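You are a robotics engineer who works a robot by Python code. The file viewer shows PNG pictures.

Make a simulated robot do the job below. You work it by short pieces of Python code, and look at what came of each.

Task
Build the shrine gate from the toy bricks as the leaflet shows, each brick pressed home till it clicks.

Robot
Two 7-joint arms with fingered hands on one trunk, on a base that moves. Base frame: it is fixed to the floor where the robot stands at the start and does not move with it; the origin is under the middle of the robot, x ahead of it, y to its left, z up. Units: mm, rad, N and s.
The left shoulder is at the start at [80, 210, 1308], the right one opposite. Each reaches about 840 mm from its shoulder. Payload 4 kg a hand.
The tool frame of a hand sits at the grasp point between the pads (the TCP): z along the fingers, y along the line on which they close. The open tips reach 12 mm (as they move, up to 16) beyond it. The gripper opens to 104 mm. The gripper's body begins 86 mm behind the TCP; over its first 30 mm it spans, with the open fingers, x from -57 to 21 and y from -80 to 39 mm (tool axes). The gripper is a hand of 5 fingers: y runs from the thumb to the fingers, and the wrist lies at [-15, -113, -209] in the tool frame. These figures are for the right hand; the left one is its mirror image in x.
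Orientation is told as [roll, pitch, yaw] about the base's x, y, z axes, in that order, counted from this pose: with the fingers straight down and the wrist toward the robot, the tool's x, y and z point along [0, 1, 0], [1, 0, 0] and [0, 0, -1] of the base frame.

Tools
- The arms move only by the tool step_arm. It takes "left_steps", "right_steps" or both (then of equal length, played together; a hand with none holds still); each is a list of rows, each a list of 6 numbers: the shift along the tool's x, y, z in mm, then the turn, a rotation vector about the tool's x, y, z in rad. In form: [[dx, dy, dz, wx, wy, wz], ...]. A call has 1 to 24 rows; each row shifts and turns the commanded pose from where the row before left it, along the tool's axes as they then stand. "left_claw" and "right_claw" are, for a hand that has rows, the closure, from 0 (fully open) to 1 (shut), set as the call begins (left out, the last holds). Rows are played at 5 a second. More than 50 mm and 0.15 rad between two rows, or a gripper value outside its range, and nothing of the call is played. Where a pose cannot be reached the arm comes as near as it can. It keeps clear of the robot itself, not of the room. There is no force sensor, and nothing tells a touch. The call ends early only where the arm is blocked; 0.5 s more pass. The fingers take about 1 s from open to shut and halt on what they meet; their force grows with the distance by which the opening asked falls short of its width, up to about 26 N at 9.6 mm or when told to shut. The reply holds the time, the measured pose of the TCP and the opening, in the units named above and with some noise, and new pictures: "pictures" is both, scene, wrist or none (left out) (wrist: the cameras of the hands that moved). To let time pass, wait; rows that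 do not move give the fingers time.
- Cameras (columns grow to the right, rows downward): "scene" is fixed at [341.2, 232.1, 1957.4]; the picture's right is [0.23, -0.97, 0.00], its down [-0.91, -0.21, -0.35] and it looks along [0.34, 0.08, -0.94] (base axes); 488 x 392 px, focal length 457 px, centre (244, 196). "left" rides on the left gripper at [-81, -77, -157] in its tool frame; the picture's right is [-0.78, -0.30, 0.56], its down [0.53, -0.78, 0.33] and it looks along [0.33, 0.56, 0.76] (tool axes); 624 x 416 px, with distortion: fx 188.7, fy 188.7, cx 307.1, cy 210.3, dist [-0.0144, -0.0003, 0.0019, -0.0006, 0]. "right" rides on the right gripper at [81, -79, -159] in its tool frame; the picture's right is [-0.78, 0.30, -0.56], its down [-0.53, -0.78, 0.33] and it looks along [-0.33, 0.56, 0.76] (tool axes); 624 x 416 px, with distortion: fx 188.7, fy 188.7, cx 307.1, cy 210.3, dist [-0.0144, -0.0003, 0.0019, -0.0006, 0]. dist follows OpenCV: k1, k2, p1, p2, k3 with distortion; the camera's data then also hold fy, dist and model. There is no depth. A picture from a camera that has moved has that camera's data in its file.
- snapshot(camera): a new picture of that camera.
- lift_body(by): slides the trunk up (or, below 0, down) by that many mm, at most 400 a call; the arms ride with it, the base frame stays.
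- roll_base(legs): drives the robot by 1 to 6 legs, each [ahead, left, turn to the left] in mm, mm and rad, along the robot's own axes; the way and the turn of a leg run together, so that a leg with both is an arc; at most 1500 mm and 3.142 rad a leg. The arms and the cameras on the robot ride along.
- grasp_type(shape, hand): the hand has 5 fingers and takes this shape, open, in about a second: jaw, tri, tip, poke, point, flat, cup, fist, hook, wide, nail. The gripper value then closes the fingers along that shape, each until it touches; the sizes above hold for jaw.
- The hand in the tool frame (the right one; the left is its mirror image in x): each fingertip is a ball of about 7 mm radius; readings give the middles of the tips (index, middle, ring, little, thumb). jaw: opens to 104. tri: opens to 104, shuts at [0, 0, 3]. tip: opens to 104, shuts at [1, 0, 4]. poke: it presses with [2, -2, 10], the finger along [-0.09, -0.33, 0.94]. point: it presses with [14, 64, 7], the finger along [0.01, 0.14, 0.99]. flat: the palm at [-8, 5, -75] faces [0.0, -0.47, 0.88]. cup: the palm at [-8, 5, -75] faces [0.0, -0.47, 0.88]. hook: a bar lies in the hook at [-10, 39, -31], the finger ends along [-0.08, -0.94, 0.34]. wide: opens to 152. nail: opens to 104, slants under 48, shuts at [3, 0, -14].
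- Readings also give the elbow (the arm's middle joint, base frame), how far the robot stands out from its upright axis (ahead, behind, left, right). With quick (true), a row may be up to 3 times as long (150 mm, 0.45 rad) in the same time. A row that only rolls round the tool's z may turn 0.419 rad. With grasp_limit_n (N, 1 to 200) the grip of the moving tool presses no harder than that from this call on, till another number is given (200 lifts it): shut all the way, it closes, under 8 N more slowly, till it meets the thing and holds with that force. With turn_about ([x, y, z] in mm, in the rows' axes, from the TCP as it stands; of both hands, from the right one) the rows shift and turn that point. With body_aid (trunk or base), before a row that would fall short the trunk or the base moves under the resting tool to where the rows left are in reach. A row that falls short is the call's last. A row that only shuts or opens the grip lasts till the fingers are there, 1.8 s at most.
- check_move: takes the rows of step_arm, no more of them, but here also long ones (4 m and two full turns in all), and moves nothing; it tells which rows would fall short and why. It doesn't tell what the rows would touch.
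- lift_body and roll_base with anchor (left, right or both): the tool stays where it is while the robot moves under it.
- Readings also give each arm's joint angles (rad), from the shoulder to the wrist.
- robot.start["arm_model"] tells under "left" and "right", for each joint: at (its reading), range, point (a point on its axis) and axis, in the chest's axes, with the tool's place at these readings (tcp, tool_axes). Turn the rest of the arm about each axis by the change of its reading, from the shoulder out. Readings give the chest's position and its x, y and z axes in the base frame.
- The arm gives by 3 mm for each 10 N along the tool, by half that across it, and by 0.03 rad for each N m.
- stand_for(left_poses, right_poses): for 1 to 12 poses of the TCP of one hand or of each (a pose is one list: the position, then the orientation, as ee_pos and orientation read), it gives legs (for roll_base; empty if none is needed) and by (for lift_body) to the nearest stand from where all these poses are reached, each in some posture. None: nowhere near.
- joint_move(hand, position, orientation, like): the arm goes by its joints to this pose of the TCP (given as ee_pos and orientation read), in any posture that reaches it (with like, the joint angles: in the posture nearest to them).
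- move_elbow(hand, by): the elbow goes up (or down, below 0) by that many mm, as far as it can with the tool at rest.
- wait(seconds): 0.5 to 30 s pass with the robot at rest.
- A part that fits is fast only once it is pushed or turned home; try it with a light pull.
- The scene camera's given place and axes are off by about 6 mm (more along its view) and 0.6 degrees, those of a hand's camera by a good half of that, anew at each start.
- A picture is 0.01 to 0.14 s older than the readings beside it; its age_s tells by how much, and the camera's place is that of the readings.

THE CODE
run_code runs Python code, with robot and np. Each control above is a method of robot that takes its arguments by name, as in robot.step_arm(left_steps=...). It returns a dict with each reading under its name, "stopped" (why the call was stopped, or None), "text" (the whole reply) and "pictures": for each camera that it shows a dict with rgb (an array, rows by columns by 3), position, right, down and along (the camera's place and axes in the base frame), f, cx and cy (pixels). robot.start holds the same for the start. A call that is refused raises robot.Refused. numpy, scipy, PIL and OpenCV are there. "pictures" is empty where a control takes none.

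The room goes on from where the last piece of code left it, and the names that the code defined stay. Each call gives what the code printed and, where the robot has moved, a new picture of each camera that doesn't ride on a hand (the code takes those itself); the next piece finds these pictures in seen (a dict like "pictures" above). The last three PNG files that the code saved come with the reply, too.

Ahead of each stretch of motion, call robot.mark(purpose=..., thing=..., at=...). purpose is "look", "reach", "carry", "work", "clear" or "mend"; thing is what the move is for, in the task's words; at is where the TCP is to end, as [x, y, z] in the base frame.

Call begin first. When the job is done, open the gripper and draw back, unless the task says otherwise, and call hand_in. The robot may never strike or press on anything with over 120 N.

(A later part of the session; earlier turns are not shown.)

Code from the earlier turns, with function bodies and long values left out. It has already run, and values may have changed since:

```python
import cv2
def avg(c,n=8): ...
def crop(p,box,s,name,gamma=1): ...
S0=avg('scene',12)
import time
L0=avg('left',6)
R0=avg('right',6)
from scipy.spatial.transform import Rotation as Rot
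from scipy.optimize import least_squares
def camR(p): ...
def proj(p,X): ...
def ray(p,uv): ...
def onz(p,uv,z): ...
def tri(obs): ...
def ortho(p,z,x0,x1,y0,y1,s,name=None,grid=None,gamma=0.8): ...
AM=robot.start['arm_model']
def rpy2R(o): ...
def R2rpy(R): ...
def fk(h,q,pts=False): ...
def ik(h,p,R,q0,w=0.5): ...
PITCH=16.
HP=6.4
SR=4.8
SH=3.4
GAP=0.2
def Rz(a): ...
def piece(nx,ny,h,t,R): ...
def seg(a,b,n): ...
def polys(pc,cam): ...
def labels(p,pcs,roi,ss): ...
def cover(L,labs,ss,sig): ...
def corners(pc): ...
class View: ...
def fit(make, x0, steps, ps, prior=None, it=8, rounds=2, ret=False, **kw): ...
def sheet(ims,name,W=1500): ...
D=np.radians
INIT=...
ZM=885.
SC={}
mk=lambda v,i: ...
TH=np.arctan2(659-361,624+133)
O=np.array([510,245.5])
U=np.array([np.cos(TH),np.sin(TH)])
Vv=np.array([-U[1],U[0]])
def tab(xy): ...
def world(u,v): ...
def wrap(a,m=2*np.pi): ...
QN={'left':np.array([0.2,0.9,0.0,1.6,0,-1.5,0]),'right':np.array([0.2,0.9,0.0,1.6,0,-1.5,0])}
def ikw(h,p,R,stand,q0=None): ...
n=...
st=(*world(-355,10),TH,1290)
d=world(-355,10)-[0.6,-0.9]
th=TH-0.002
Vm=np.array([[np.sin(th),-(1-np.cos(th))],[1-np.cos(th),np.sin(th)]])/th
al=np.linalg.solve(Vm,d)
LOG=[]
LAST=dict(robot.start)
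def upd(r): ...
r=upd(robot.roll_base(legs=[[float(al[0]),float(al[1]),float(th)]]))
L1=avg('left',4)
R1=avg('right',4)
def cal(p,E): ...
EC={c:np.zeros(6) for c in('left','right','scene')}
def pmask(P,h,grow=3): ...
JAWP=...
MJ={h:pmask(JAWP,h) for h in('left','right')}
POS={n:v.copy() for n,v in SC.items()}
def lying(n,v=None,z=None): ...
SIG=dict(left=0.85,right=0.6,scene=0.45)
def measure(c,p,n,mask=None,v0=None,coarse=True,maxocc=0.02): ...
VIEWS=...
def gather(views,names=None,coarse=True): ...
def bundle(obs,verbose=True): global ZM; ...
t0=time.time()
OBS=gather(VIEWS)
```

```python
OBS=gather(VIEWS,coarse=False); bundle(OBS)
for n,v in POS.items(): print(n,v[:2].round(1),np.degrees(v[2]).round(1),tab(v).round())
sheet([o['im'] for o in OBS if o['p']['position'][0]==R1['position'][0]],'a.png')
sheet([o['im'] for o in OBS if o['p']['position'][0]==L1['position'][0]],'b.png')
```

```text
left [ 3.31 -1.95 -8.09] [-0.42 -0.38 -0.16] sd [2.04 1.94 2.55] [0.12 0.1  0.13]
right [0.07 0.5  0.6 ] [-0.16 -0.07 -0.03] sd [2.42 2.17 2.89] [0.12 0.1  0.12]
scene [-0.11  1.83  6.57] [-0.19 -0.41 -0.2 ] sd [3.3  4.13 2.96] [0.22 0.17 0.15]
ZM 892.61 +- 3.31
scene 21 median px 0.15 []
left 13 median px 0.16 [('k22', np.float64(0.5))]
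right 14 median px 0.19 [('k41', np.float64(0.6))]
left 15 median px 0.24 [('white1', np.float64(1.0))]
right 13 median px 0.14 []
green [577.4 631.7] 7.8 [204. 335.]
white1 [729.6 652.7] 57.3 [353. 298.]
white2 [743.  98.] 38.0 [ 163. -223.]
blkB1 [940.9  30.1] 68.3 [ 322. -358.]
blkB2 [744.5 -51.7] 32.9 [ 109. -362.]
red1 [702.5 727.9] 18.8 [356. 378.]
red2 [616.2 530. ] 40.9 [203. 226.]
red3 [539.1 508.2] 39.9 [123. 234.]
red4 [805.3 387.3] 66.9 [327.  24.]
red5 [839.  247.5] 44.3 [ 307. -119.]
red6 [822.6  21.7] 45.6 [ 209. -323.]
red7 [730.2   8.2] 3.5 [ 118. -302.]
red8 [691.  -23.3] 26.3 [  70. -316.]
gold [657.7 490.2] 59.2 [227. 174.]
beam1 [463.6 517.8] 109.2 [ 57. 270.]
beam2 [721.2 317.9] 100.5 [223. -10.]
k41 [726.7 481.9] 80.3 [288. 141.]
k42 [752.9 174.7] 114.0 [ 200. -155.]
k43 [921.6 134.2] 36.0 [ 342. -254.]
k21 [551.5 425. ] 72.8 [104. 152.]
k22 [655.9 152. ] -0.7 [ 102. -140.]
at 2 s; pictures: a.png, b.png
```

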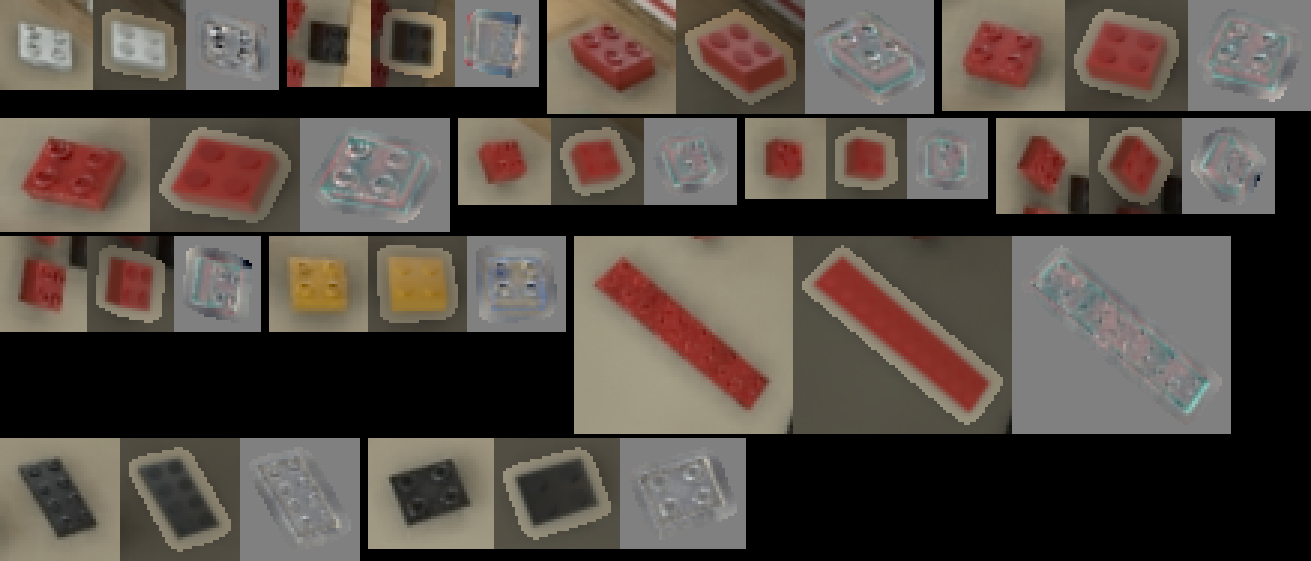

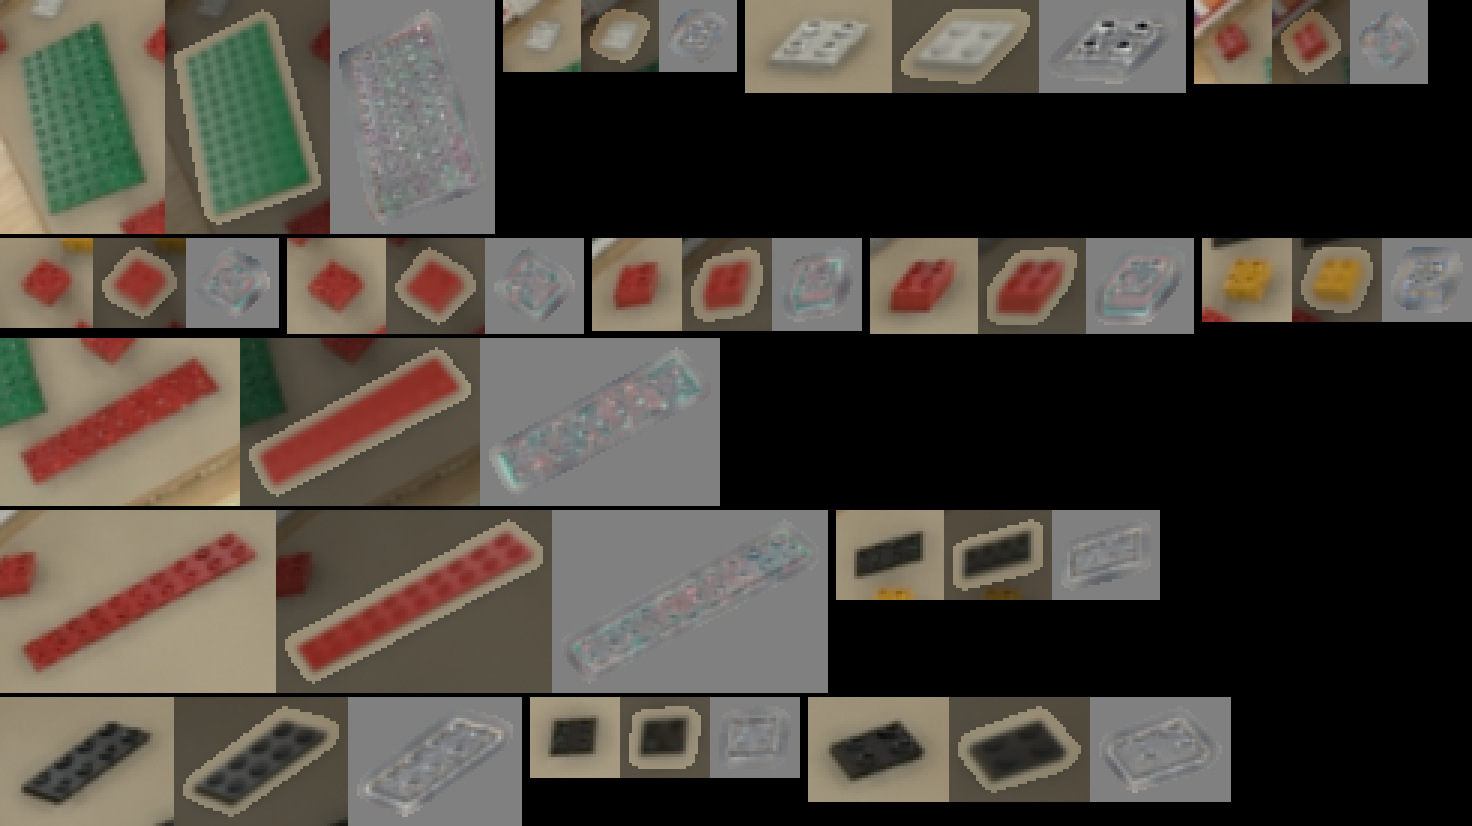

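```python
def stand(): return (LAST['chest position'][0],LAST['chest position'][1],LAST['robot x, y, heading'][2],LAST['chest position'][2])
def fkw(h,q):
    x,y,th,z=stand(); T,R,P=fk(h,q,True); Rc=Rz(th); o=np.array([x,y,z]); return Rc@T+o,Rc@R,[Rc@p+o for p in P]
g=POS['green']; tgt=np.array([g[0],g[1],1020]); yaw=g[2]+np.pi/2
q1,e,m=ikw('left',tgt,rpy2R([0,0,yaw]),stand(),np.array([-0.2,0.8,0.4,1.3,-0.9,-1.5,1.0])); print(q1.round(2),e,m)
q0=np.array(LAST['left_joint angles'])
for s in np.linspace(0,1,11):
    T,R,P=fkw('left',q0+(q1-q0)*s); print(round(s,1),T.round(),'z',R[:,2].round(2),'elbow',P[3].round(),'wrist',P[5].round())
def between(p0,R0_,p1,R1_):
    return np.r_[R0_.T@(p1-p0),Rot.from_matrix(R0_.T@R1_).as_rotvec()]
row=between(np.array(LAST['left_ee_pos']),rpy2R(LAST['left_orientation']),tgt,rpy2R([0,0,yaw]))
r=robot.check_move(left_steps=[row.tolist()]); print(r['text']); print(r.keys())
```

```text
[-0.55  0.97  1.04  1.34 -1.3  -1.4   0.79] 0.011080862129509863 0.6027993115725869
0.0 [ 324.  551. 1206.] z [ 0. -0. -1.] elbow [  41.  582. 1175.] wrist [ 212.  525. 1415.]
0.1 [ 322.  603. 1160.] z [ 0.09 -0.16 -0.98] elbow [  36.  540. 1122.] wrist [ 207.  575. 1367.]
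0.2 [ 309.  638. 1091.] z [ 0.15 -0.28 -0.95] elbow [  44.  491. 1078.] wrist [ 205.  609. 1303.]
0.3 [ 298.  647. 1011.] z [ 0.18 -0.36 -0.91] elbow [  65.  440. 1044.] wrist [ 211.  623. 1232.]
0.4 [297. 631. 934.] z [ 0.18 -0.43 -0.88] elbow [  99.  391. 1020.] wrist [ 233.  619. 1163.]
0.5 [314. 600. 873.] z [ 0.14 -0.48 -0.86] elbow [ 143.  347. 1009.] wrist [ 272.  601. 1108.]
0.6 [350. 568. 837.] z [ 0.09 -0.5  -0.86] elbow [ 195.  313. 1010.] wrist [ 328.  575. 1074.]
0.7 [403. 549. 831.] z [ 0.04 -0.48 -0.88] elbow [ 252.  289. 1024.] wrist [ 395.  549. 1069.]
0.8 [466. 553. 857.] z [ 0.   -0.39 -0.92] elbow [ 309.  277. 1049.] wrist [ 466.  529. 1095.]
0.9 [528. 582. 920.] z [-0.01 -0.23 -0.97] elbow [ 363.  277. 1086.] wrist [ 530.  519. 1150.]
1.0 [ 577.  632. 1020.] z [-0. -0. -1.] elbow [ 410.  288. 1131.] wrist [ 578.  517. 1229.]
left hand would fall short: row 1 (row 1: joint 1, 2 at its end (1 is at the shoulder); short by 168.0 mm and 0.681 rad; another posture of the arm reaches the last pose; with body_aid the robot looks for a place from which the rows are in reach)
left fingertips at the last pose, as now bent (base frame): [[575.0, 689.0, 1018.0], [558.0, 687.0, 1017.0], [541.0, 686.0, 1021.0], [526.0, 681.0, 1040.0], [585.0, 572.0, 1019.0]]
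dict_keys(['stopped', 'text', 'left hand would fall short', 'left fingertips at the last pose, as now bent (base frame)', 'pictures'])
at 2 s; pictures: scene
```

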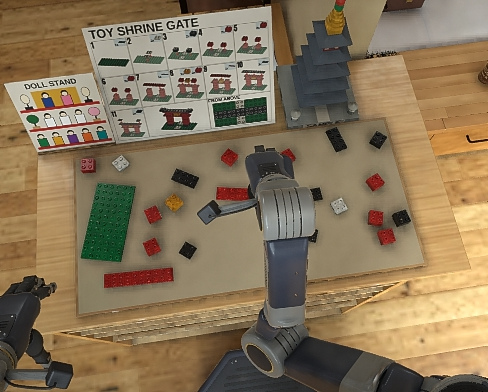

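```python
tgt=np.array([g[0],g[1],1060])
q1,e,m=ikw('left',tgt,rpy2R([0,0,yaw]),stand(),q1); print(q1.round(2),e,m)
robot.mark(purpose='reach',thing='green base plate',at=[float(g[0]),float(g[1]),903])
try:
    r=upd(robot.joint_move(hand='left',position=tgt.tolist(),orientation=[0,0,float(yaw)],like=q1.tolist())); print(r['text'])
    L2=avg('left',4); crop(L2,(0,0,624,416),2,'a.png',0.8)
except robot.Refused as ex: print('refused',ex)
```

```text
[-0.59  1.15  1.17  1.37 -1.48 -1.35  0.71] 0.0018528449460911043 0.6554677374407483
refused it found no way there; nothing moved
at 2 s; pictures: scene
```

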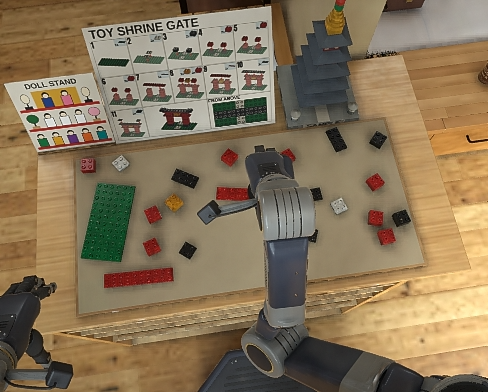

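```python
from scipy.optimize import minimize
HANDP=np.array([[0,60,10],[0,-60,10],[45,60,-10],[-81,-77,-140],[0,0,-100]])
def pathinfo(h,qa,qb,n=11):
    Ts=[];Rs=[];low=[]
    for s in np.linspace(0,1,n):
        T,R,P=fkw(h,qa+(qb-qa)*s); Ts.append(T);Rs.append(R); low.append(min((HANDP@R.T+T)[:,2].min(),P[3][2]-50 if tab(P[3])[0]>-100 else 2000))
    Ts=np.array(Ts); d=Ts[-1]-Ts[0]; s=np.clip((Ts-Ts[0])@d/(d@d),0,1)
    dev=np.linalg.norm(Ts-Ts[0]-s[:,None]*d,axis=1).max(); sink=min(Ts[0,2],Ts[-1,2])-Ts[:,2].min()
    Lg=np.linalg.norm(np.diff(Ts,axis=0),axis=1).sum(); A=sum(np.linalg.norm(Rot.from_matrix(Rs[i].T@Rs[i+1]).as_rotvec()) for i in range(n-1))
    return Lg,A,dev,sink,min(low),Ts
lo,hi=np.array(AM['left']['range']).T
tgt=np.array([g[0],g[1],1030]); q1,e,m=ikw('left',tgt,rpy2R([0,0,yaw]),stand(),q1)
def cost(q):
    c=0
    for a,b in((q0,q),(q,q1)):
        Lg,A,dev,sink,low,_=pathinfo('left',a,b,7); c+=Lg+100*A+5*max(0,dev-120)+10*max(0,sink-30)+10*max(0,985-low)+20*np.abs(b-a).max()
    return c
best=None
for qi in ([-0.9,0,1.5,2.4,0,-1.7,0.6],[-1.2,0.2,1.6,2.2,-0.3,-1.5,0.7]):
    s=minimize(cost,qi,bounds=list(zip(lo+.1,hi-.1)),method='SLSQP',options=dict(maxiter=40,eps=1e-3))
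    print(s.fun,s.x.round(2))
    if best is None or s.fun<best.fun: best=s
qm=best.x
for a,b in((q0,qm),(qm,q1)):
    I=pathinfo('left',a,b); print(np.round(I[:5],1)); print(I[5].round())
T,R,P=fkw('left',qm); print(T,R2rpy(R),P[3])
```

```text
762.2315178381779 [-0.74 -0.09  0.88  2.31 -0.3  -1.51  0.37]
682.4857243078777 [-1.17  0.56  1.51  2.45 -0.68 -1.52  0.01]
[2.2650e+02 9.0000e-01 4.8600e+01 3.0700e+01 1.0325e+03]
[[ 324.  551. 1206.]
 [ 333.  571. 1175.]
 [ 340.  585. 1143.]
 [ 347.  592. 1112.]
 [ 354.  592. 1086.]
 [ 362.  588. 1066.]
 [ 371.  581. 1053.]
 [ 380.  573. 1048.]
 [ 387.  565. 1052.]
 [ 392.  559. 1063.]
 [ 392.  554. 1079.]]
[2.413e+02 6.000e-01 5.510e+01 2.990e+01 9.849e+02]
[[ 392.  554. 1079.]
 [ 403.  560. 1058.]
 [ 416.  565. 1039.]
 [ 430.  570. 1023.]
 [ 447.  574. 1012.]
 [ 465.  580. 1004.]
 [ 485.  586. 1000.]
 [ 506.  594. 1001.]
 [ 529.  605. 1006.]
 [ 553.  617. 1016.]
 [ 577.  632. 1030.]]
[ 391.9271433   554.3665091  1079.15803795] [-0.09334119 -0.15454083  1.23928931] [ 270.38273503  221.55260261 1053.02286665]
at 2 s; pictures: none, as the robot has not moved
```

```python
def cost2(q):
    P=fk('left',q,True)[2]; return cost(q)+10*max(0,125-P[3][1])
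s=minimize(cost2,[-0.9,0.2,1.2,2.4,-0.5,-1.5,0.2],bounds=list(zip(lo+.1,hi-.1)),method='SLSQP',options=dict(maxiter=60,eps=1e-3)); qm=s.x; print(s.fun,qm.round(2))
for a,b in((q0,qm),(qm,q1)): print(np.round(pathinfo('left',a,b)[:5],1))
T,R,P=fkw('left',qm); print(T,R2rpy(R),P[3])
try:
    r=upd(robot.joint_move(hand='left',position=T.tolist(),orientation=R2rpy(R).tolist(),like=qm.tolist())); print(r['left_joint angles'],r['left_ee_pos'],r['time'])
    L2=avg('left',3); L2r=dict(LAST)
    r=upd(robot.joint_move(hand='left',position=tgt.tolist(),orientation=[0,0,float(yaw)],like=q1.tolist())); print(r['text'])
    L3=avg('left',4); crop(L3,(0,0,624,416),2,'b.png',0.8); crop(L2,(0,0,624,416),2,'a.png',0.8)
except robot.Refused as ex: print('refused',ex)
```

```text
768.5840853738439 [-1.24  0.28  1.25  2.47 -0.79 -1.91  0.25]
[2.6100e+02 9.0000e-01 7.4900e+01 3.2000e+01 1.0141e+03]
[2.712e+02 6.000e-01 4.690e+01 3.030e+01 9.860e+02]
[ 366.35410776  502.10095584 1061.3252008 ] [ 0.05187001 -0.00699201  1.22335623] [ 209.38765565  278.02185273 1017.99335772]
refused it found no way there; nothing moved
at 2 s; pictures: scene
```

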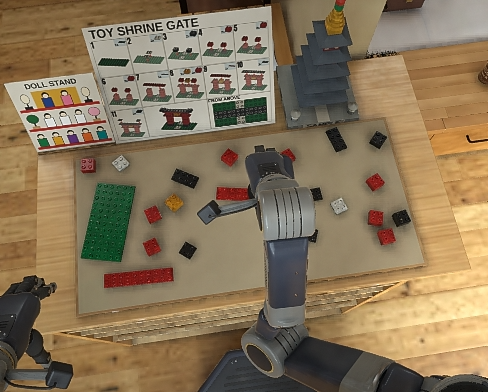

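```python
def rows_of(p0,Ra,wps):
    rows=[]
    for p,R in wps: rows.append(between(p0,Ra,np.array(p,float),R).tolist()); p0,Ra=np.array(p,float),R
    return rows
pL=np.array(LAST['left_ee_pos']); RL=rpy2R(LAST['left_orientation'])
def chk(h,p,R,wps):
    r=robot.check_move(**{h+'_steps':rows_of(p,R,wps)}); return r['text'].split('\n')[0]
Rg=rpy2R([0,0,yaw])
print(chk('left',pL,RL,[(T,R)])); print(chk('left',pL,RL,[(T,R),(tgt,Rg)]))
for mid,o in [([330,554,1050],[0,0,.37]),([330,554,1000],[0,0,.37]),([400,560,1060],[0,-.4,.37]),([420,480,1100],[0,-.6,.37]),([380,560,1020],[0,0,1.0]),([450,600,1100],[0,0,.37])]:
    print(mid,o,chk('left',pL,RL,[(mid,rpy2R(o))])); print('    ',chk('left',pL,RL,[(mid,rpy2R(o)),(tgt,Rg)]))
wps=[fkw('left',q0+(qm-q0)*s)[:2] for s in np.linspace(.1,1,8)]+[fkw('left',qm+(q1-qm)*s)[:2] for s in np.linspace(.1,1,8)]
print(chk('left',pL,RL,wps))
```

```text
left hand would fall short: row 1 (row 1: the arm would meet the robot's body; short by 94.0 mm and 0.506 rad; another posture of the arm reaches the last pose; with body_aid the robot looks for a place from which the rows are in reach)
left hand would fall short: row 1, 2 (row 1: the arm would meet the robot's body; short by 94.0 mm and 0.506 rad; another posture of the arm reaches the last pose; with body_aid the robot looks for a place from which the rows are in reach)
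[330, 554, 1050] [0, 0, 0.37] every row is in reach
     left hand would fall short: row 2 (row 2: joint 1, 2 at its end (1 is at the shoulder); short by 116.0 mm and 0.593 rad; another posture of the arm reaches the last pose; with body_aid the robot looks for a place from which the rows are in reach)
[330, 554, 1000] [0, 0, 0.37] every row is in reach
     every row is in reach
[400, 560, 1060] [0, -0.4, 0.37] every row is in reach
     every row is in reach
[420, 480, 1100] [0, -0.6, 0.37] left hand would fall short: row 1 (row 1: the arm would meet the robot's body; short by 103.0 mm and 0.401 rad; the last pose is in reach with the trunk moved by 50.0 mm; with body_aid the robot looks for a place from which the rows are in reach)
     left hand would fall short: row 1, 2 (row 1: the arm would meet the robot's body; short by 103.0 mm and 0.401 rad; another posture of the arm reaches the last pose; with body_aid the robot looks for a place from which the rows are in reach)
[380, 560, 1020] [0, 0, 1.0] every row is in reach
     left hand would fall short: row 2 (row 2: joint 1 at its end (1 is at the shoulder); short by 138.0 mm and 0.454 rad; another posture of the arm reaches the last pose; with body_aid the robot looks for a place from which the rows are in reach)
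[450, 600, 1100] [0, 0, 0.37] every row is in reach
     left hand would fall short: row 2 (row 2: joint 1, 2 at its end (1 is at the shoulder); short by 97.0 mm and 0.89 rad; another posture of the arm reaches the last pose; with body_aid the robot looks for a place from which the rows are in reach)
left hand would fall short: row 8, 9, 10, 11, 12, 13, 14, 15, 16 (row 8: joint 2, 6 at its end (1 is at the shoulder); short by 11.0 mm and 0.035 rad; another posture of the arm reaches the last pose; with body_aid the robot looks for a place from which the rows are in reach)
at 2 s; pictures: scene
```

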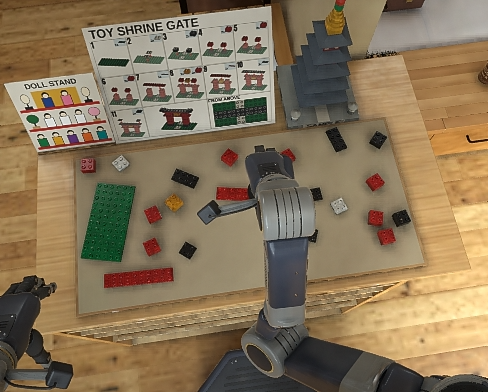

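```python
from scipy.spatial.transform import Slerp
from scipy.ndimage import gaussian_filter1d
PAIRS={'left':[],'right':[]}
def addpair(h,p,rd): PAIRS[h].append((p['position'].copy(),camR(p).T,np.array(rd[h+'_ee_pos']),rpy2R(rd[h+'_orientation'])))
addpair('left',L0,LOG and robot.start); addpair('right',R0,robot.start); addpair('left',L1,LOG[0]); addpair('right',R1,LOG[0])
MOUNT={}
def mount():
    for h in PAIRS:
        Rm=Rot.from_matrix([Rc.T@Rt for pc,Rc,pt,Rt in PAIRS[h]]).mean().as_matrix()
        tm=np.mean([Rc.T@(pt-pc) for pc,Rc,pt,Rt in PAIRS[h]],0); MOUNT[h]=(tm,Rm)
mount()
def tool(h,p):
    Rc=Rot.from_matrix(camR(p).T).as_matrix(); return p['position']+Rc@MOUNT[h][0],Rc@MOUNT[h][1]
def now(h): return tool(h,robot.snapshot(camera=h)['pictures'][h])
for h in MOUNT:
    tm,Rm=MOUNT[h]; print(h,-Rm.T@tm,Rm.round(3),now(h)[0],R2rpy(now(h)[1]))
CMD={h:now(h) for h in MOUNT}
def dense(start,wps,smooth,vmax):
    P=[start[0]]+[np.array(w[0],float) for w in wps]; Rs=[start[1]]+[w[1] for w in wps]
    sp=[(w[2] if len(w)>2 else vmax) for w in wps]
    c=[max(np.linalg.norm(P[i+1]-P[i])/sp[i],np.linalg.norm(Rot.from_matrix(Rs[i].T@Rs[i+1]).as_rotvec())/0.135,1e-3) for i in range(len(wps))]
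    s=np.r_[0,np.cumsum(c)]; dt=0.02; pad=2.2*smooth; t=np.arange(-pad-3*smooth,s[-1]+pad+3*smooth+dt,dt); tc=np.clip(t,0,s[-1])
    X=np.array([np.interp(tc,s,np.array(P)[:,k]) for k in range(3)]).T
    Q=Slerp(s,Rot.from_matrix(Rs))(tc).as_quat()
    for i in range(1,len(Q)):
        if Q[i]@Q[i-1]<0: Q[i]*=-1
    if smooth>0: X=gaussian_filter1d(X,smooth/dt,axis=0,mode='nearest',truncate=2.2); Q=gaussian_filter1d(Q,smooth/dt,axis=0,mode='nearest',truncate=2.2)
    k=(t>=-pad-dt)&(t<=s[-1]+pad+dt); return X[k],Q[k],s[-1]+2*pad,(P[-1],Rs[-1])
def plan(smooth=0.45,vmax=45,n=None,**W):
    Dn={h:dense(CMD[h],w,smooth,vmax) for h,w in W.items()}
    n=n or max(1,int(np.ceil(max(d[2] for d in Dn.values())-1e-6))); out={}
    for h,(X,Q,T_,end) in Dn.items():
        idx=np.round(np.linspace(0,len(X)-1,n+1)).astype(int)[1:]
        ps=[(X[i],Rot.from_quat(Q[i]).as_matrix()) for i in idx]; ps[-1]=end; out[h]=ps
    return out
def check(pl):
    return robot.check_move(**{h+'_steps':rows_of(*CMD[h],ps[:24]) for h,ps in pl.items()})['text']
def play(pl,verbose=True,**kw):
    n=len(next(iter(pl.values())))
    for i in range(0,n,24):
        r=upd(robot.step_arm(**{h+'_steps':rows_of(*CMD[h],ps[i:i+24]) for h,ps in pl.items()},**kw))
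        for h,ps in pl.items():
            CMD[h]=ps[i:i+24][-1]; p=robot.snapshot(camera=h)['pictures'][h]; addpair(h,p,r); a,Ra=tool(h,p)
            ACT[h]=(a,Ra); ERR[h]=(a-CMD[h][0],Rot.from_matrix(Ra@CMD[h][1].T).as_rotvec())
            if verbose: print('t%.1f'%r['time'],h,'at',a.round(2),'rpy',np.degrees(R2rpy(Ra)).round(2),'err',ERR[h][0].round(2),np.degrees(ERR[h][1]).round(2),'w',r[h+'_grip_width'],'q',np.round(r[h+'_joint angles'],2))
        extra=[l for l in r['text'].split('\n') if l.split(':')[0] not in robot.start]
        if extra: print(extra)
        if r['stopped']: break
    return r
ACT={};ERR={}
def Ry(a,roll=0,pitch=0): return Rz(a)@rpy2R([roll,pitch,0])
w2=POS['white2']
pl=plan(left=[([400,560,1060],rpy2R([0,-.4,.37])),(tgt,Rg)],right=[([w2[0],w2[1],1060],Ry(w2[2]))])
print(len(pl['left']),check(pl))
```

```text
left [ -81.76777939  -76.95545777 -157.72949838] [[-0.777 -0.294  0.556]
 [ 0.533 -0.778  0.333]
 [ 0.334  0.556  0.761]] [ 325.01694362  554.22573355 1203.69687316] [-0.00254101  0.00347368  0.3660868 ]
right [  81.72525496  -78.29450548 -157.5361782 ] [[-0.777  0.297 -0.555]
 [-0.535 -0.776  0.333]
 [-0.332  0.556  0.762]] [ 630.44895257  277.25532329 1182.19522038] [-0.0037643   0.0022704   0.36627722]
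16 every row is in reach
left fingertips at the last pose, as now bent (base frame): [[575.0, 688.0, 1028.0], [558.0, 687.0, 1027.0], [541.0, 685.0, 1031.0], [526.0, 680.0, 1050.0], [585.0, 571.0, 1029.0]]
right fingertips at the last pose, as now bent (base frame): [[784.0, 138.0, 1056.0], [795.0, 125.0, 1055.0], [806.0, 111.0, 1059.0], [814.0, 98.0, 1078.0], [696.0, 61.0, 1057.0]]
at 2 s; pictures: scene
```

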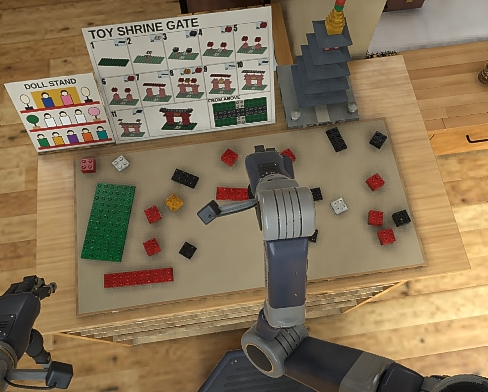

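```python
robot.mark(purpose='reach',thing='green base plate (left hand) and white plate (right hand)',at=[float(g[0]),float(g[1]),903])
r=play(pl); print(r['left_elbow'],r['right_elbow'],r['chest position'])
L3=avg('left',4); R3=avg('right',4); crop(L3,(0,0,624,416),2,'a.png',0.8); crop(R3,(0,0,624,416),2,'b.png',0.8)
```

```text
t6.7 left at [ 576.74  628.29 1029.63] rpy [-3.000e-02  0.000e+00  9.778e+01] err [-0.64 -3.37 -0.37] [ 0.   -0.03 -0.02] w 103.7 q [-0.47  0.89  0.83  1.38 -1.16 -1.54  0.81]
t6.7 right at [ 743.59   95.96 1059.85] rpy [ 0.06  0.31 37.87] err [ 0.56 -2.07 -0.15] [-0.14  0.29 -0.13] w 103.4 q [-0.53  0.82  1.    1.8  -0.24 -1.78 -0.87]
["left joints allow a turn about the tool's z of: [2.443, -1.396]", "right joints allow a turn about the tool's z of: [3.665, -0.524]"]
[394.3, 310.5, 1108.7] [443.5, 134.7, 1097.7] [178.2, 124.8, 1307.1]
at 7 s; pictures: scene, a.png, b.png
```

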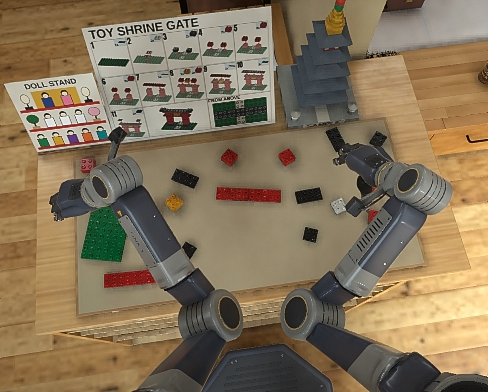

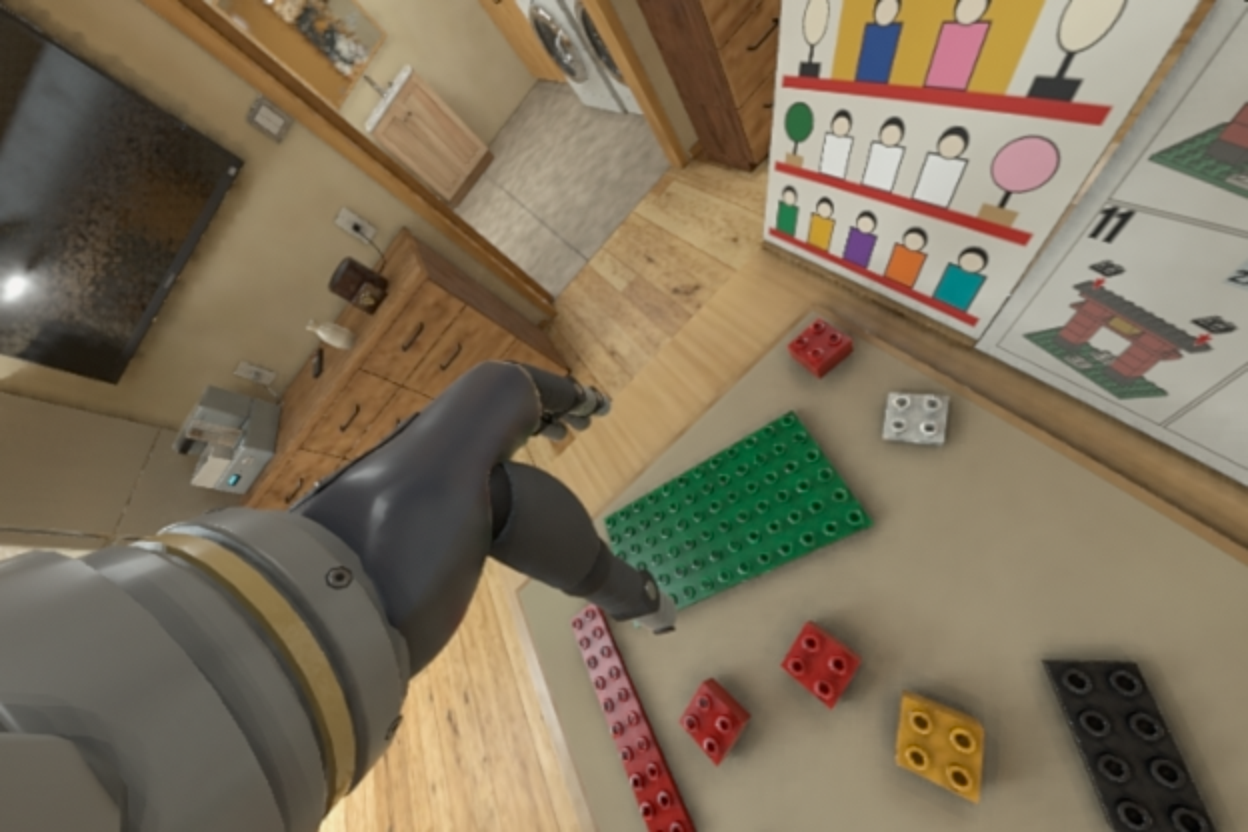

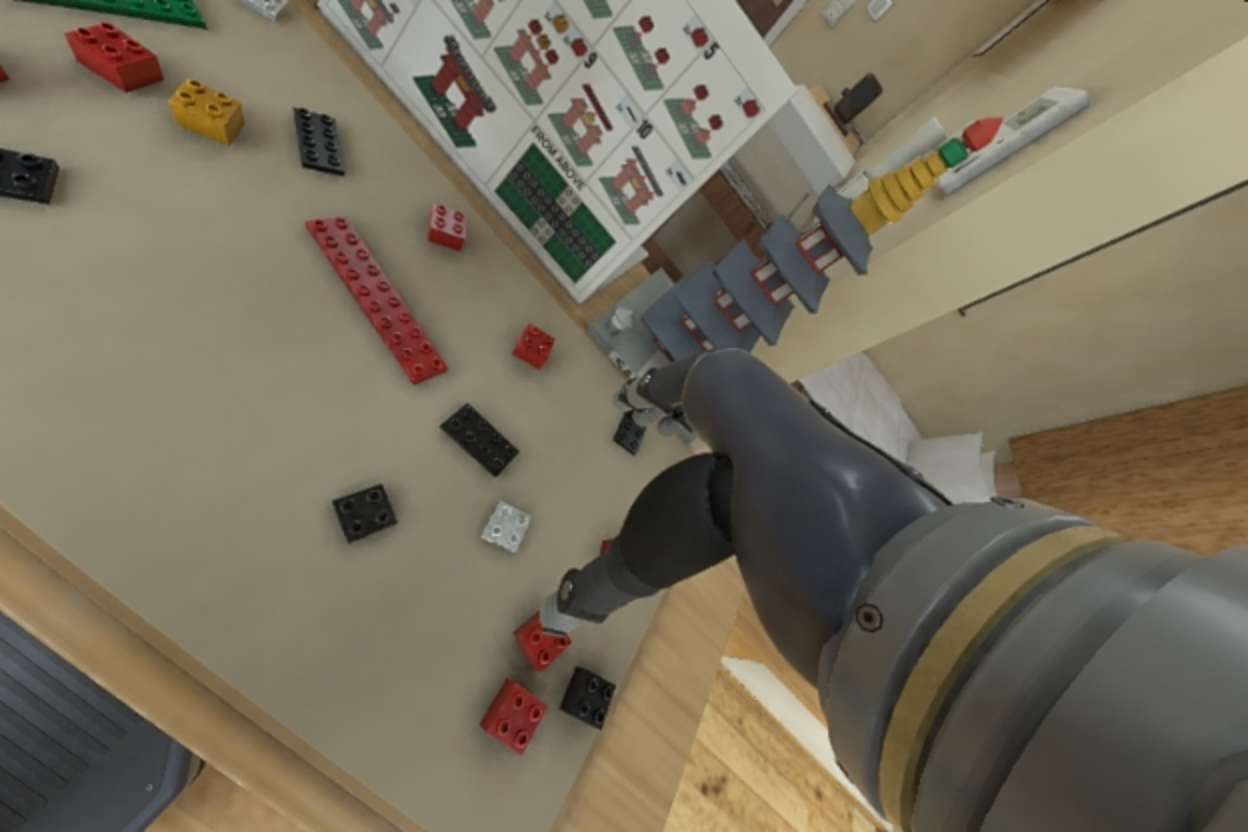

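```python
SI=3.1; NL=10
def polys(pc,cam):
    a=pc['nx']*PITCH/2-GAP/2; b=pc['ny']*PITCH/2-GAP/2; h=pc['h']; R=pc['R']; t=pc['t']
    c=R.T@(cam-t); out=[]
    C=np.array([[a,b],[-a,b],[-a,-b],[a,-b]]); N=np.array([[0,1],[-1,0],[0,-1],[1,0]])
    n=2 if pc['nx']<=4 else 6; f=np.linspace(0,1,n,endpoint=False)[None,:,None]
    def loop(P): return (P[:,None]+(np.roll(P,-1,0)-P)[:,None]*f).reshape(-1,3)
    for i in range(4):
        if (c[:2]-C[i])@N[i]>0:
            p,q=C[i],C[(i+1)%4]; out.append((1+i,loop(np.array([[*p,0],[*q,0],[*q,h],[*p,h]]))))
    out.append((0,loop(np.c_[C,np.full(4,h)])))
    if pc.get('nostud'): return [(l,P@R.T+t) for l,P in out]
    S=np.array([[(i-(pc['nx']-1)/2)*PITCH,(j-(pc['ny']-1)/2)*PITCH,h] for i in range(pc['nx']) for j in range(pc['ny'])])
    a0=np.arctan2(c[1]-S[:,1],c[0]-S[:,0])[:,None]
    def arc(u,v,k,r,z): t2=a0+np.linspace(u,v,k); return S[:,None]+np.stack([r*np.cos(t2),r*np.sin(t2),np.full_like(t2,z)],-1)
    H=np.pi/2
    G=[(6,np.concatenate([arc(-H,0,5,SR,0),arc(0,-H,5,SR,SH)],1)),(7,np.concatenate([arc(0,H,5,SR,0),arc(H,0,5,SR,SH)],1)),(5,arc(0,4*H*15/16,16,SR,SH)),(8,arc(0,4*H*11/12,12,SI,SH))]
    # floor of the hollow as seen through its mouth
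    d=SH*np.linalg.norm(c[:2]-S[:,:2],axis=1)/np.maximum(c[2]-h,1); al=np.arccos(np.clip(d/(2*SI),0,1))[:,None]*np.linspace(-1,1,6)
    e1=np.stack([np.cos(a0),np.sin(a0),0*a0],-1); e2=np.stack([-np.sin(a0),np.cos(a0),0*a0],-1)
    xa=(SI*np.cos(al))[...,None]; ya=(SI*np.sin(al))[...,None]; top=S[:,None]+[0,0,SH]; dd=np.minimum(d,2*SI)[:,None,None]
    G.append((9,np.concatenate([top+xa*e1+ya*e2,top+(dd-xa)*e1-ya*e2],1)))
    out=[(l,P@R.T+t) for l,P in out]
    for l,P in G: out.append((l,P@R.T+t))
    return out
def labels(p,pcs,roi,ss):
    x0,y0,x1,y1=roi; L=np.zeros(((y1-y0)*ss,(x1-x0)*ss),np.uint8)
    for k,pc in enumerate(pcs):
        for l,P in polys(pc,p['position']):
            uv=np.round((((proj(p,P)-[x0,y0])+0.5)*ss-0.5)*16).clip(-1e6,1e6).astype(np.int32)
            cv2.fillPoly(L,list(uv) if uv.ndim==3 else [uv],1+NL*pc.get('grp',k)+l,cv2.LINE_8,4)
    return L
def basis(s,pcs,p=None):
    L=labels(p or s.p,pcs,s.roi,s.ss)
    if s.labs is None:
        c=np.bincount(L.ravel()); s.labs=[0]+[l for l in range(1,len(c)) if c[l]>2*s.ss**2]
    C=cover(L,s.labs,s.ss,s.sig); B=[c[s.M] for c in C]
    for l,b in list(zip(s.labs,B)):
        if l==0 or (l-1)%NL in(0,5): B+= [b*s.xx,b*s.yy]
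    B.append(B[0]*cv2.GaussianBlur(1-C[0],(0,0),3)[s.M])
    return np.array(B).T
View.basis=basis
t0=time.time()
new=[('left',L3,MJ['left']),('right',R3,MJ['right'])]; VIEWS+=new
O2=gather(new); bundle(OBS+O2); print(time.time()-t0)
crop(L3,(330,290,624,416),5,'a.png',0.7); sheet([o['im'] for o in O2],'b.png')
```

```text
left [ 2.3  -3.53 -5.49] [-0.35 -0.21 -0.14] sd [1.77 1.19 2.47] [0.05 0.04 0.04]
right [0.53 0.3  3.02] [-0.1   0.08 -0.  ] sd [1.77 1.19 2.45] [0.05 0.06 0.04]
scene [-2.2  -1.57  5.71] [-0.23 -0.22 -0.19] sd [3.09 3.58 3.05] [0.18 0.15 0.04]
ZM 890.32 +- 3.15
scene 21 median px 0.17 []
left 13 median px 0.21 []
right 14 median px 0.25 [('beam2', np.float64(0.5))]
left 15 median px 0.28 [('white1', np.float64(0.9))]
right 13 median px 0.17 [('red2', np.float64(0.5)), ('red3', np.float64(0.6))]
left 5 median px 0.11 []
right 11 median px 0.24 [('beam2', np.float64(0.5))]
13.55525803565979
at 7 s; pictures: a.png, b.png
```

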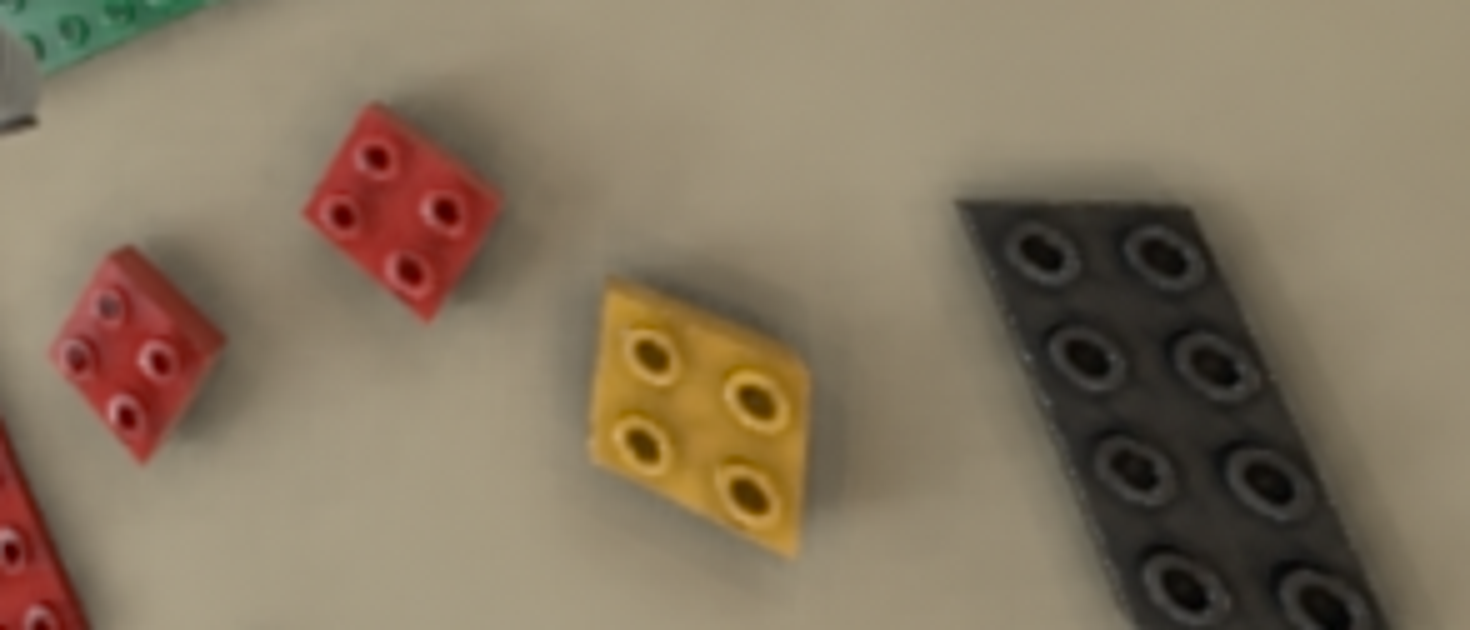

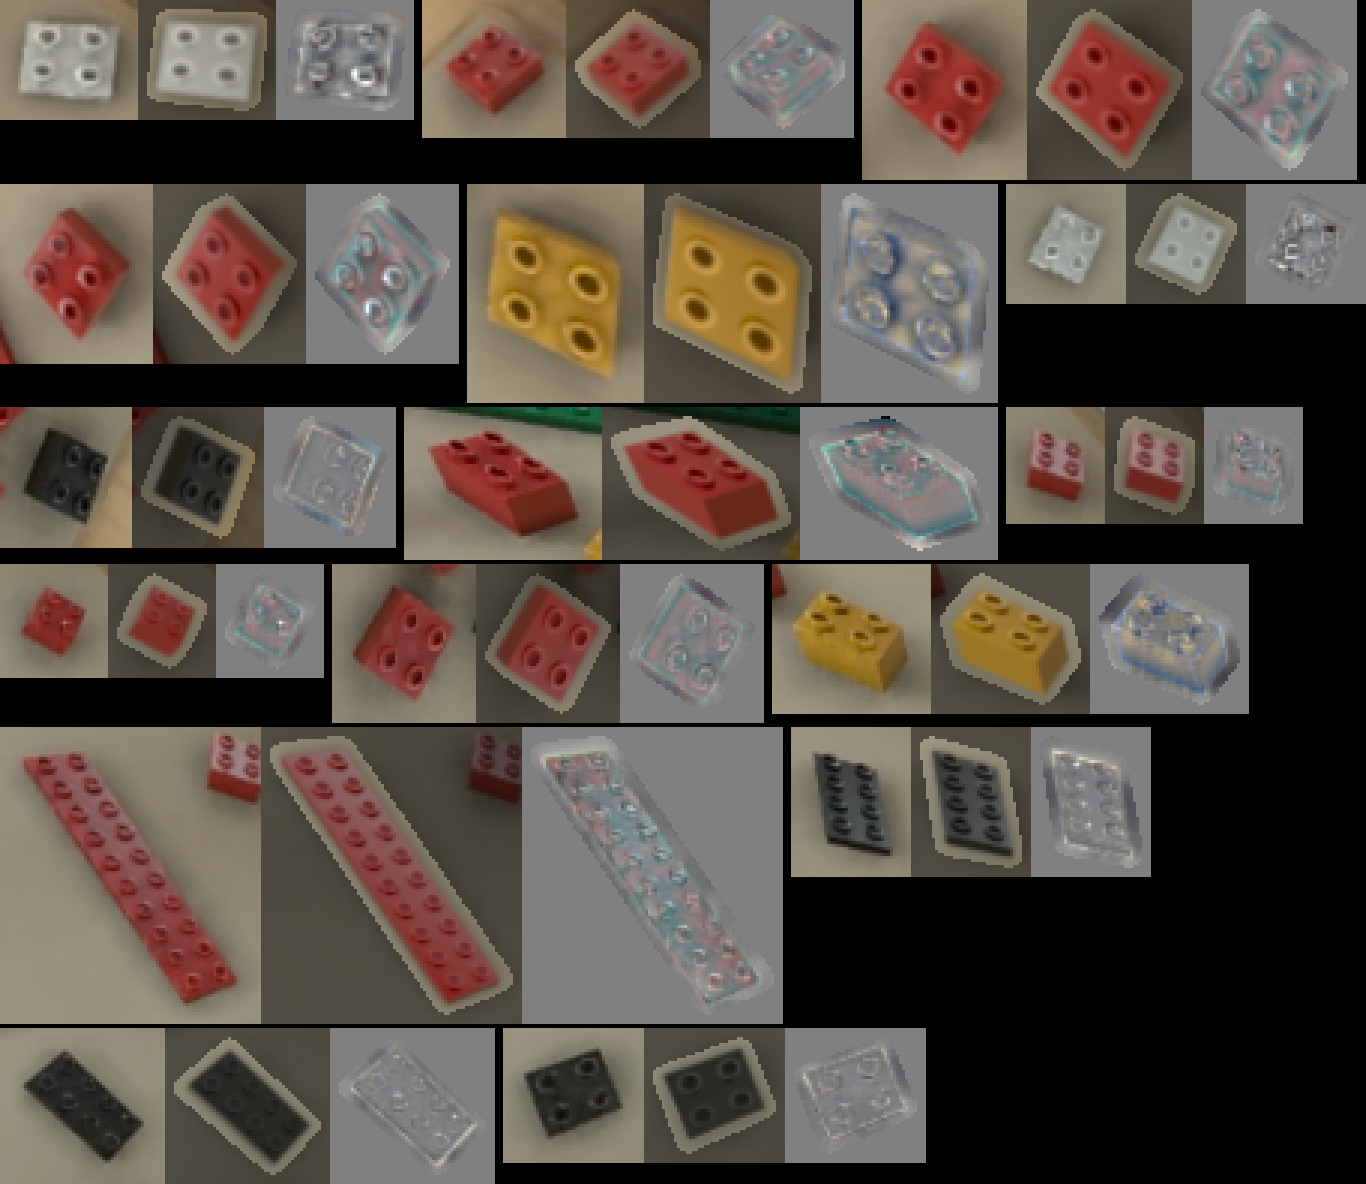

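```python
_polys=polys
def polys(pc,cam):
    if 'dim' not in pc: return _polys(pc,cam)
    G=globals(); old={k:G[k] for k in pc['dim']}; G.update(pc['dim'])
    try: return _polys(pc,cam)
    finally: G.update(old)
def dimfit(n,views):
    nx,ny,h=INIT[n][:3]
    def mk(v,i):
        pc=piece(nx,ny,v[4],[v[0],v[1],v[3]],Rz(v[2])); pc['dim']=dict(PITCH=v[5],GAP=v[6],SH=v[7],SR=v[8],SI=v[9]); return [pc],None
    x0=np.r_[POS[n],ZM,h,16,0.2,3.4,4.8,3.1]
    x,sd,V=fit(mk,x0,[.3,.3,.04/nx,.3,.3,.5/nx,.5,.4,.3,.3],[(cal(p,EC[c]),dict(mask=MJ[c],sig=SIG[c])) for c,p in views],prior=(x0,[5,5,.1,3,3,1,1,1.5,1,1]),pad=3,sc=12,rounds=1,it=10,ss=6)
    print(n,'z %.2f h %.2f pitch %.2f gap %.2f SH %.2f SR %.2f SI %.2f'%tuple(x[3:]),sd[3:].round(2),[round(v.rms,1) for v in V]); return V
t0=time.time()
A=[('left',L3),('right',R3),('right',R1),('left',L1)]
for n in ['gold','red2','k41']: V=dimfit(n,A)
V=dimfit('beam2',[('right',R3),('right',R0),('left',L1)])
V=dimfit('beam1',[('left',L3),('right',R1),('left',L1)])
V=dimfit('k21',[('right',R3),('right',R1),('right',R0)])
V=dimfit('green',[('left',L3),('right',R1),('left',L1)]); sheet([v.show(3) for v in V],'a.png'); print(time.time()-t0)
```

```text
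gold z 891.10 h 17.90 pitch 16.06 gap 0.01 SH 4.73 SR 4.68 SI 2.88 [0.27 0.32 0.05 0.17 0.17 0.08 0.06] [6.0, 6.4, 4.9, 4.0]
red2 z 889.62 h 19.18 pitch 15.95 gap 1.26 SH 4.70 SR 4.67 SI 3.01 [0.19 0.21 0.07 0.19 0.13 0.09 0.1 ] [5.4, 5.7, 4.1, 3.2]
k41 z 891.73 h 4.87 pitch 15.97 gap 1.47 SH 4.02 SR 4.40 SI 3.11 [0.13 0.16 0.02 0.11 0.12 0.04 0.05] [2.7, 4.0, 3.6, 3.1]
beam2 z 891.90 h 4.82 pitch 15.93 gap 0.61 SH 4.14 SR 4.35 SI 2.86 [0.14 0.18 0.01 0.12 0.15 0.06 0.12] [5.1, 3.9, 2.8]
beam1 z 888.70 h 7.75 pitch 15.96 gap 1.70 SH 4.19 SR 4.83 SI 2.79 [0.27 0.29 0.01 0.1  0.14 0.05 0.07] [6.1, 3.9, 3.6]
k21 z 890.28 h 5.21 pitch 15.82 gap 0.25 SH 4.60 SR 4.37 SI 3.33 [0.11 0.13 0.08 0.18 0.11 0.07 0.11] [3.2, 3.3, 4.1]
green z 889.13 h 5.71 pitch 16.04 gap 1.48 SH 4.67 SR 4.40 SI 3.13 [0.13 0.14 0.01 0.1  0.08 0.03 0.05] [4.6, 4.2, 3.1]
33.929272413253784
at 7 s; pictures: a.png
```

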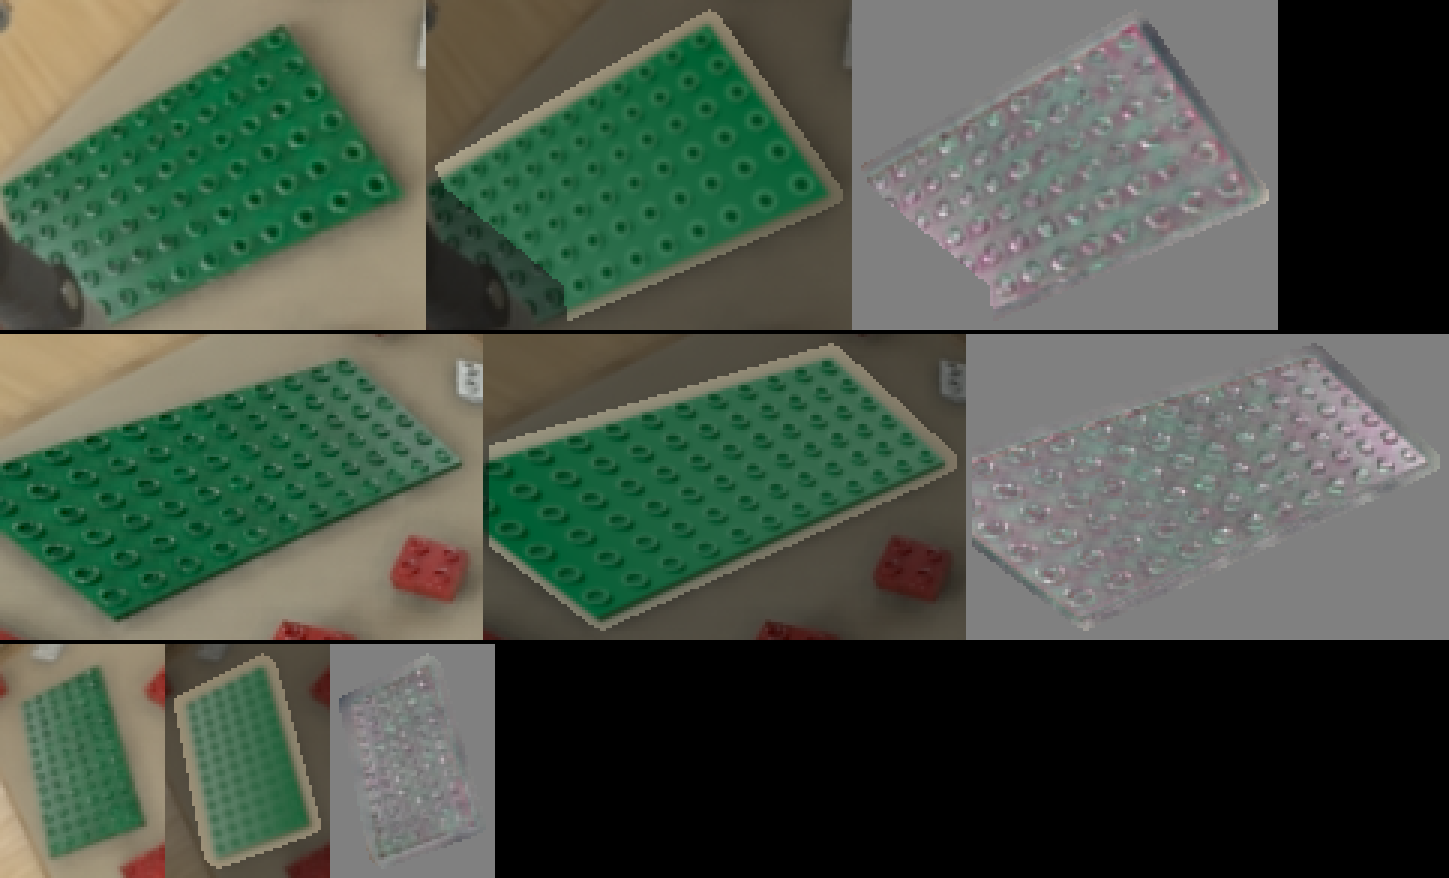

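```python
SH=4.5; SR=4.7; SI=3.0
def lin(p,g=2.2): q=dict(p); q['rgb']=(170*(np.asarray(p['rgb'],np.float32)/170)**g); return q
for gm in (1.6,2.2):
    print(gm)
    A=[('left',lin(L3,gm)),('right',lin(R3,gm)),('right',lin(R1,gm)),('left',lin(L1,gm))]
    for n in ['gold','red2','red3','k41']: V=dimfit(n,A)
    V=dimfit('beam2',[('right',lin(R3,gm)),('right',lin(R0,gm)),('left',lin(L1,gm))])
sheet([v.show(4) for v in V],'a.png')
```

```text
1.6
gold z 891.87 h 17.27 pitch 16.03 gap -0.39 SH 4.60 SR 4.66 SI 2.97 [0.32 0.37 0.05 0.16 0.18 0.07 0.06] [6.0, 6.9, 5.0, 4.0]
red2 z 889.93 h 18.91 pitch 15.94 gap 0.82 SH 4.79 SR 4.78 SI 3.02 [0.25 0.28 0.08 0.21 0.14 0.1  0.1 ] [5.4, 5.5, 4.2, 3.4]
red3 z 889.85 h 18.60 pitch 15.88 gap 1.19 SH 5.13 SR 4.64 SI 3.10 [0.33 0.44 0.12 0.3  0.4  0.15 0.18] [6.0, 1.2, 4.4, 3.4]
k41 z 891.79 h 4.82 pitch 15.75 gap 0.59 SH 3.83 SR 4.27 SI 3.24 [0.13 0.18 0.03 0.13 0.18 0.08 0.11] [1.4, 2.7, 2.6, 2.4]
beam2 z 890.77 h 6.02 pitch 15.93 gap 0.69 SH 3.55 SR 4.49 SI 3.22 [0.17 0.2  0.01 0.13 0.17 0.08 0.15] [4.8, 4.4, 2.8]
2.2
gold z 894.08 h 15.20 pitch 16.03 gap -0.21 SH 4.36 SR 4.68 SI 3.07 [0.29 0.33 0.04 0.16 0.19 0.06 0.06] [5.9, 6.3, 4.4, 4.0]
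red2 z 889.48 h 19.32 pitch 15.99 gap 0.73 SH 4.77 SR 4.79 SI 3.11 [0.32 0.34 0.08 0.23 0.15 0.1  0.1 ] [5.3, 5.1, 3.9, 3.3]
red3 z 889.56 h 19.73 pitch 15.98 gap 0.97 SH 4.27 SR 4.83 SI 3.09 [0.44 0.54 0.11 0.29 0.39 0.14 0.18] [5.2, 1.0, 4.1, 3.2]
k41 z 892.52 h 3.19 pitch 14.91 gap -2.36 SH 4.53 SR 4.28 SI 3.46 [0.16 0.16 0.06 0.19 0.32 0.19 0.4 ] [0.8, 2.1, 1.6, 2.4]
beam2 z 891.04 h 5.87 pitch 15.90 gap 0.58 SH 3.54 SR 4.56 SI 3.23 [0.19 0.23 0.01 0.15 0.18 0.08 0.15] [4.2, 4.2, 2.8]
at 7 s; pictures: a.png
```

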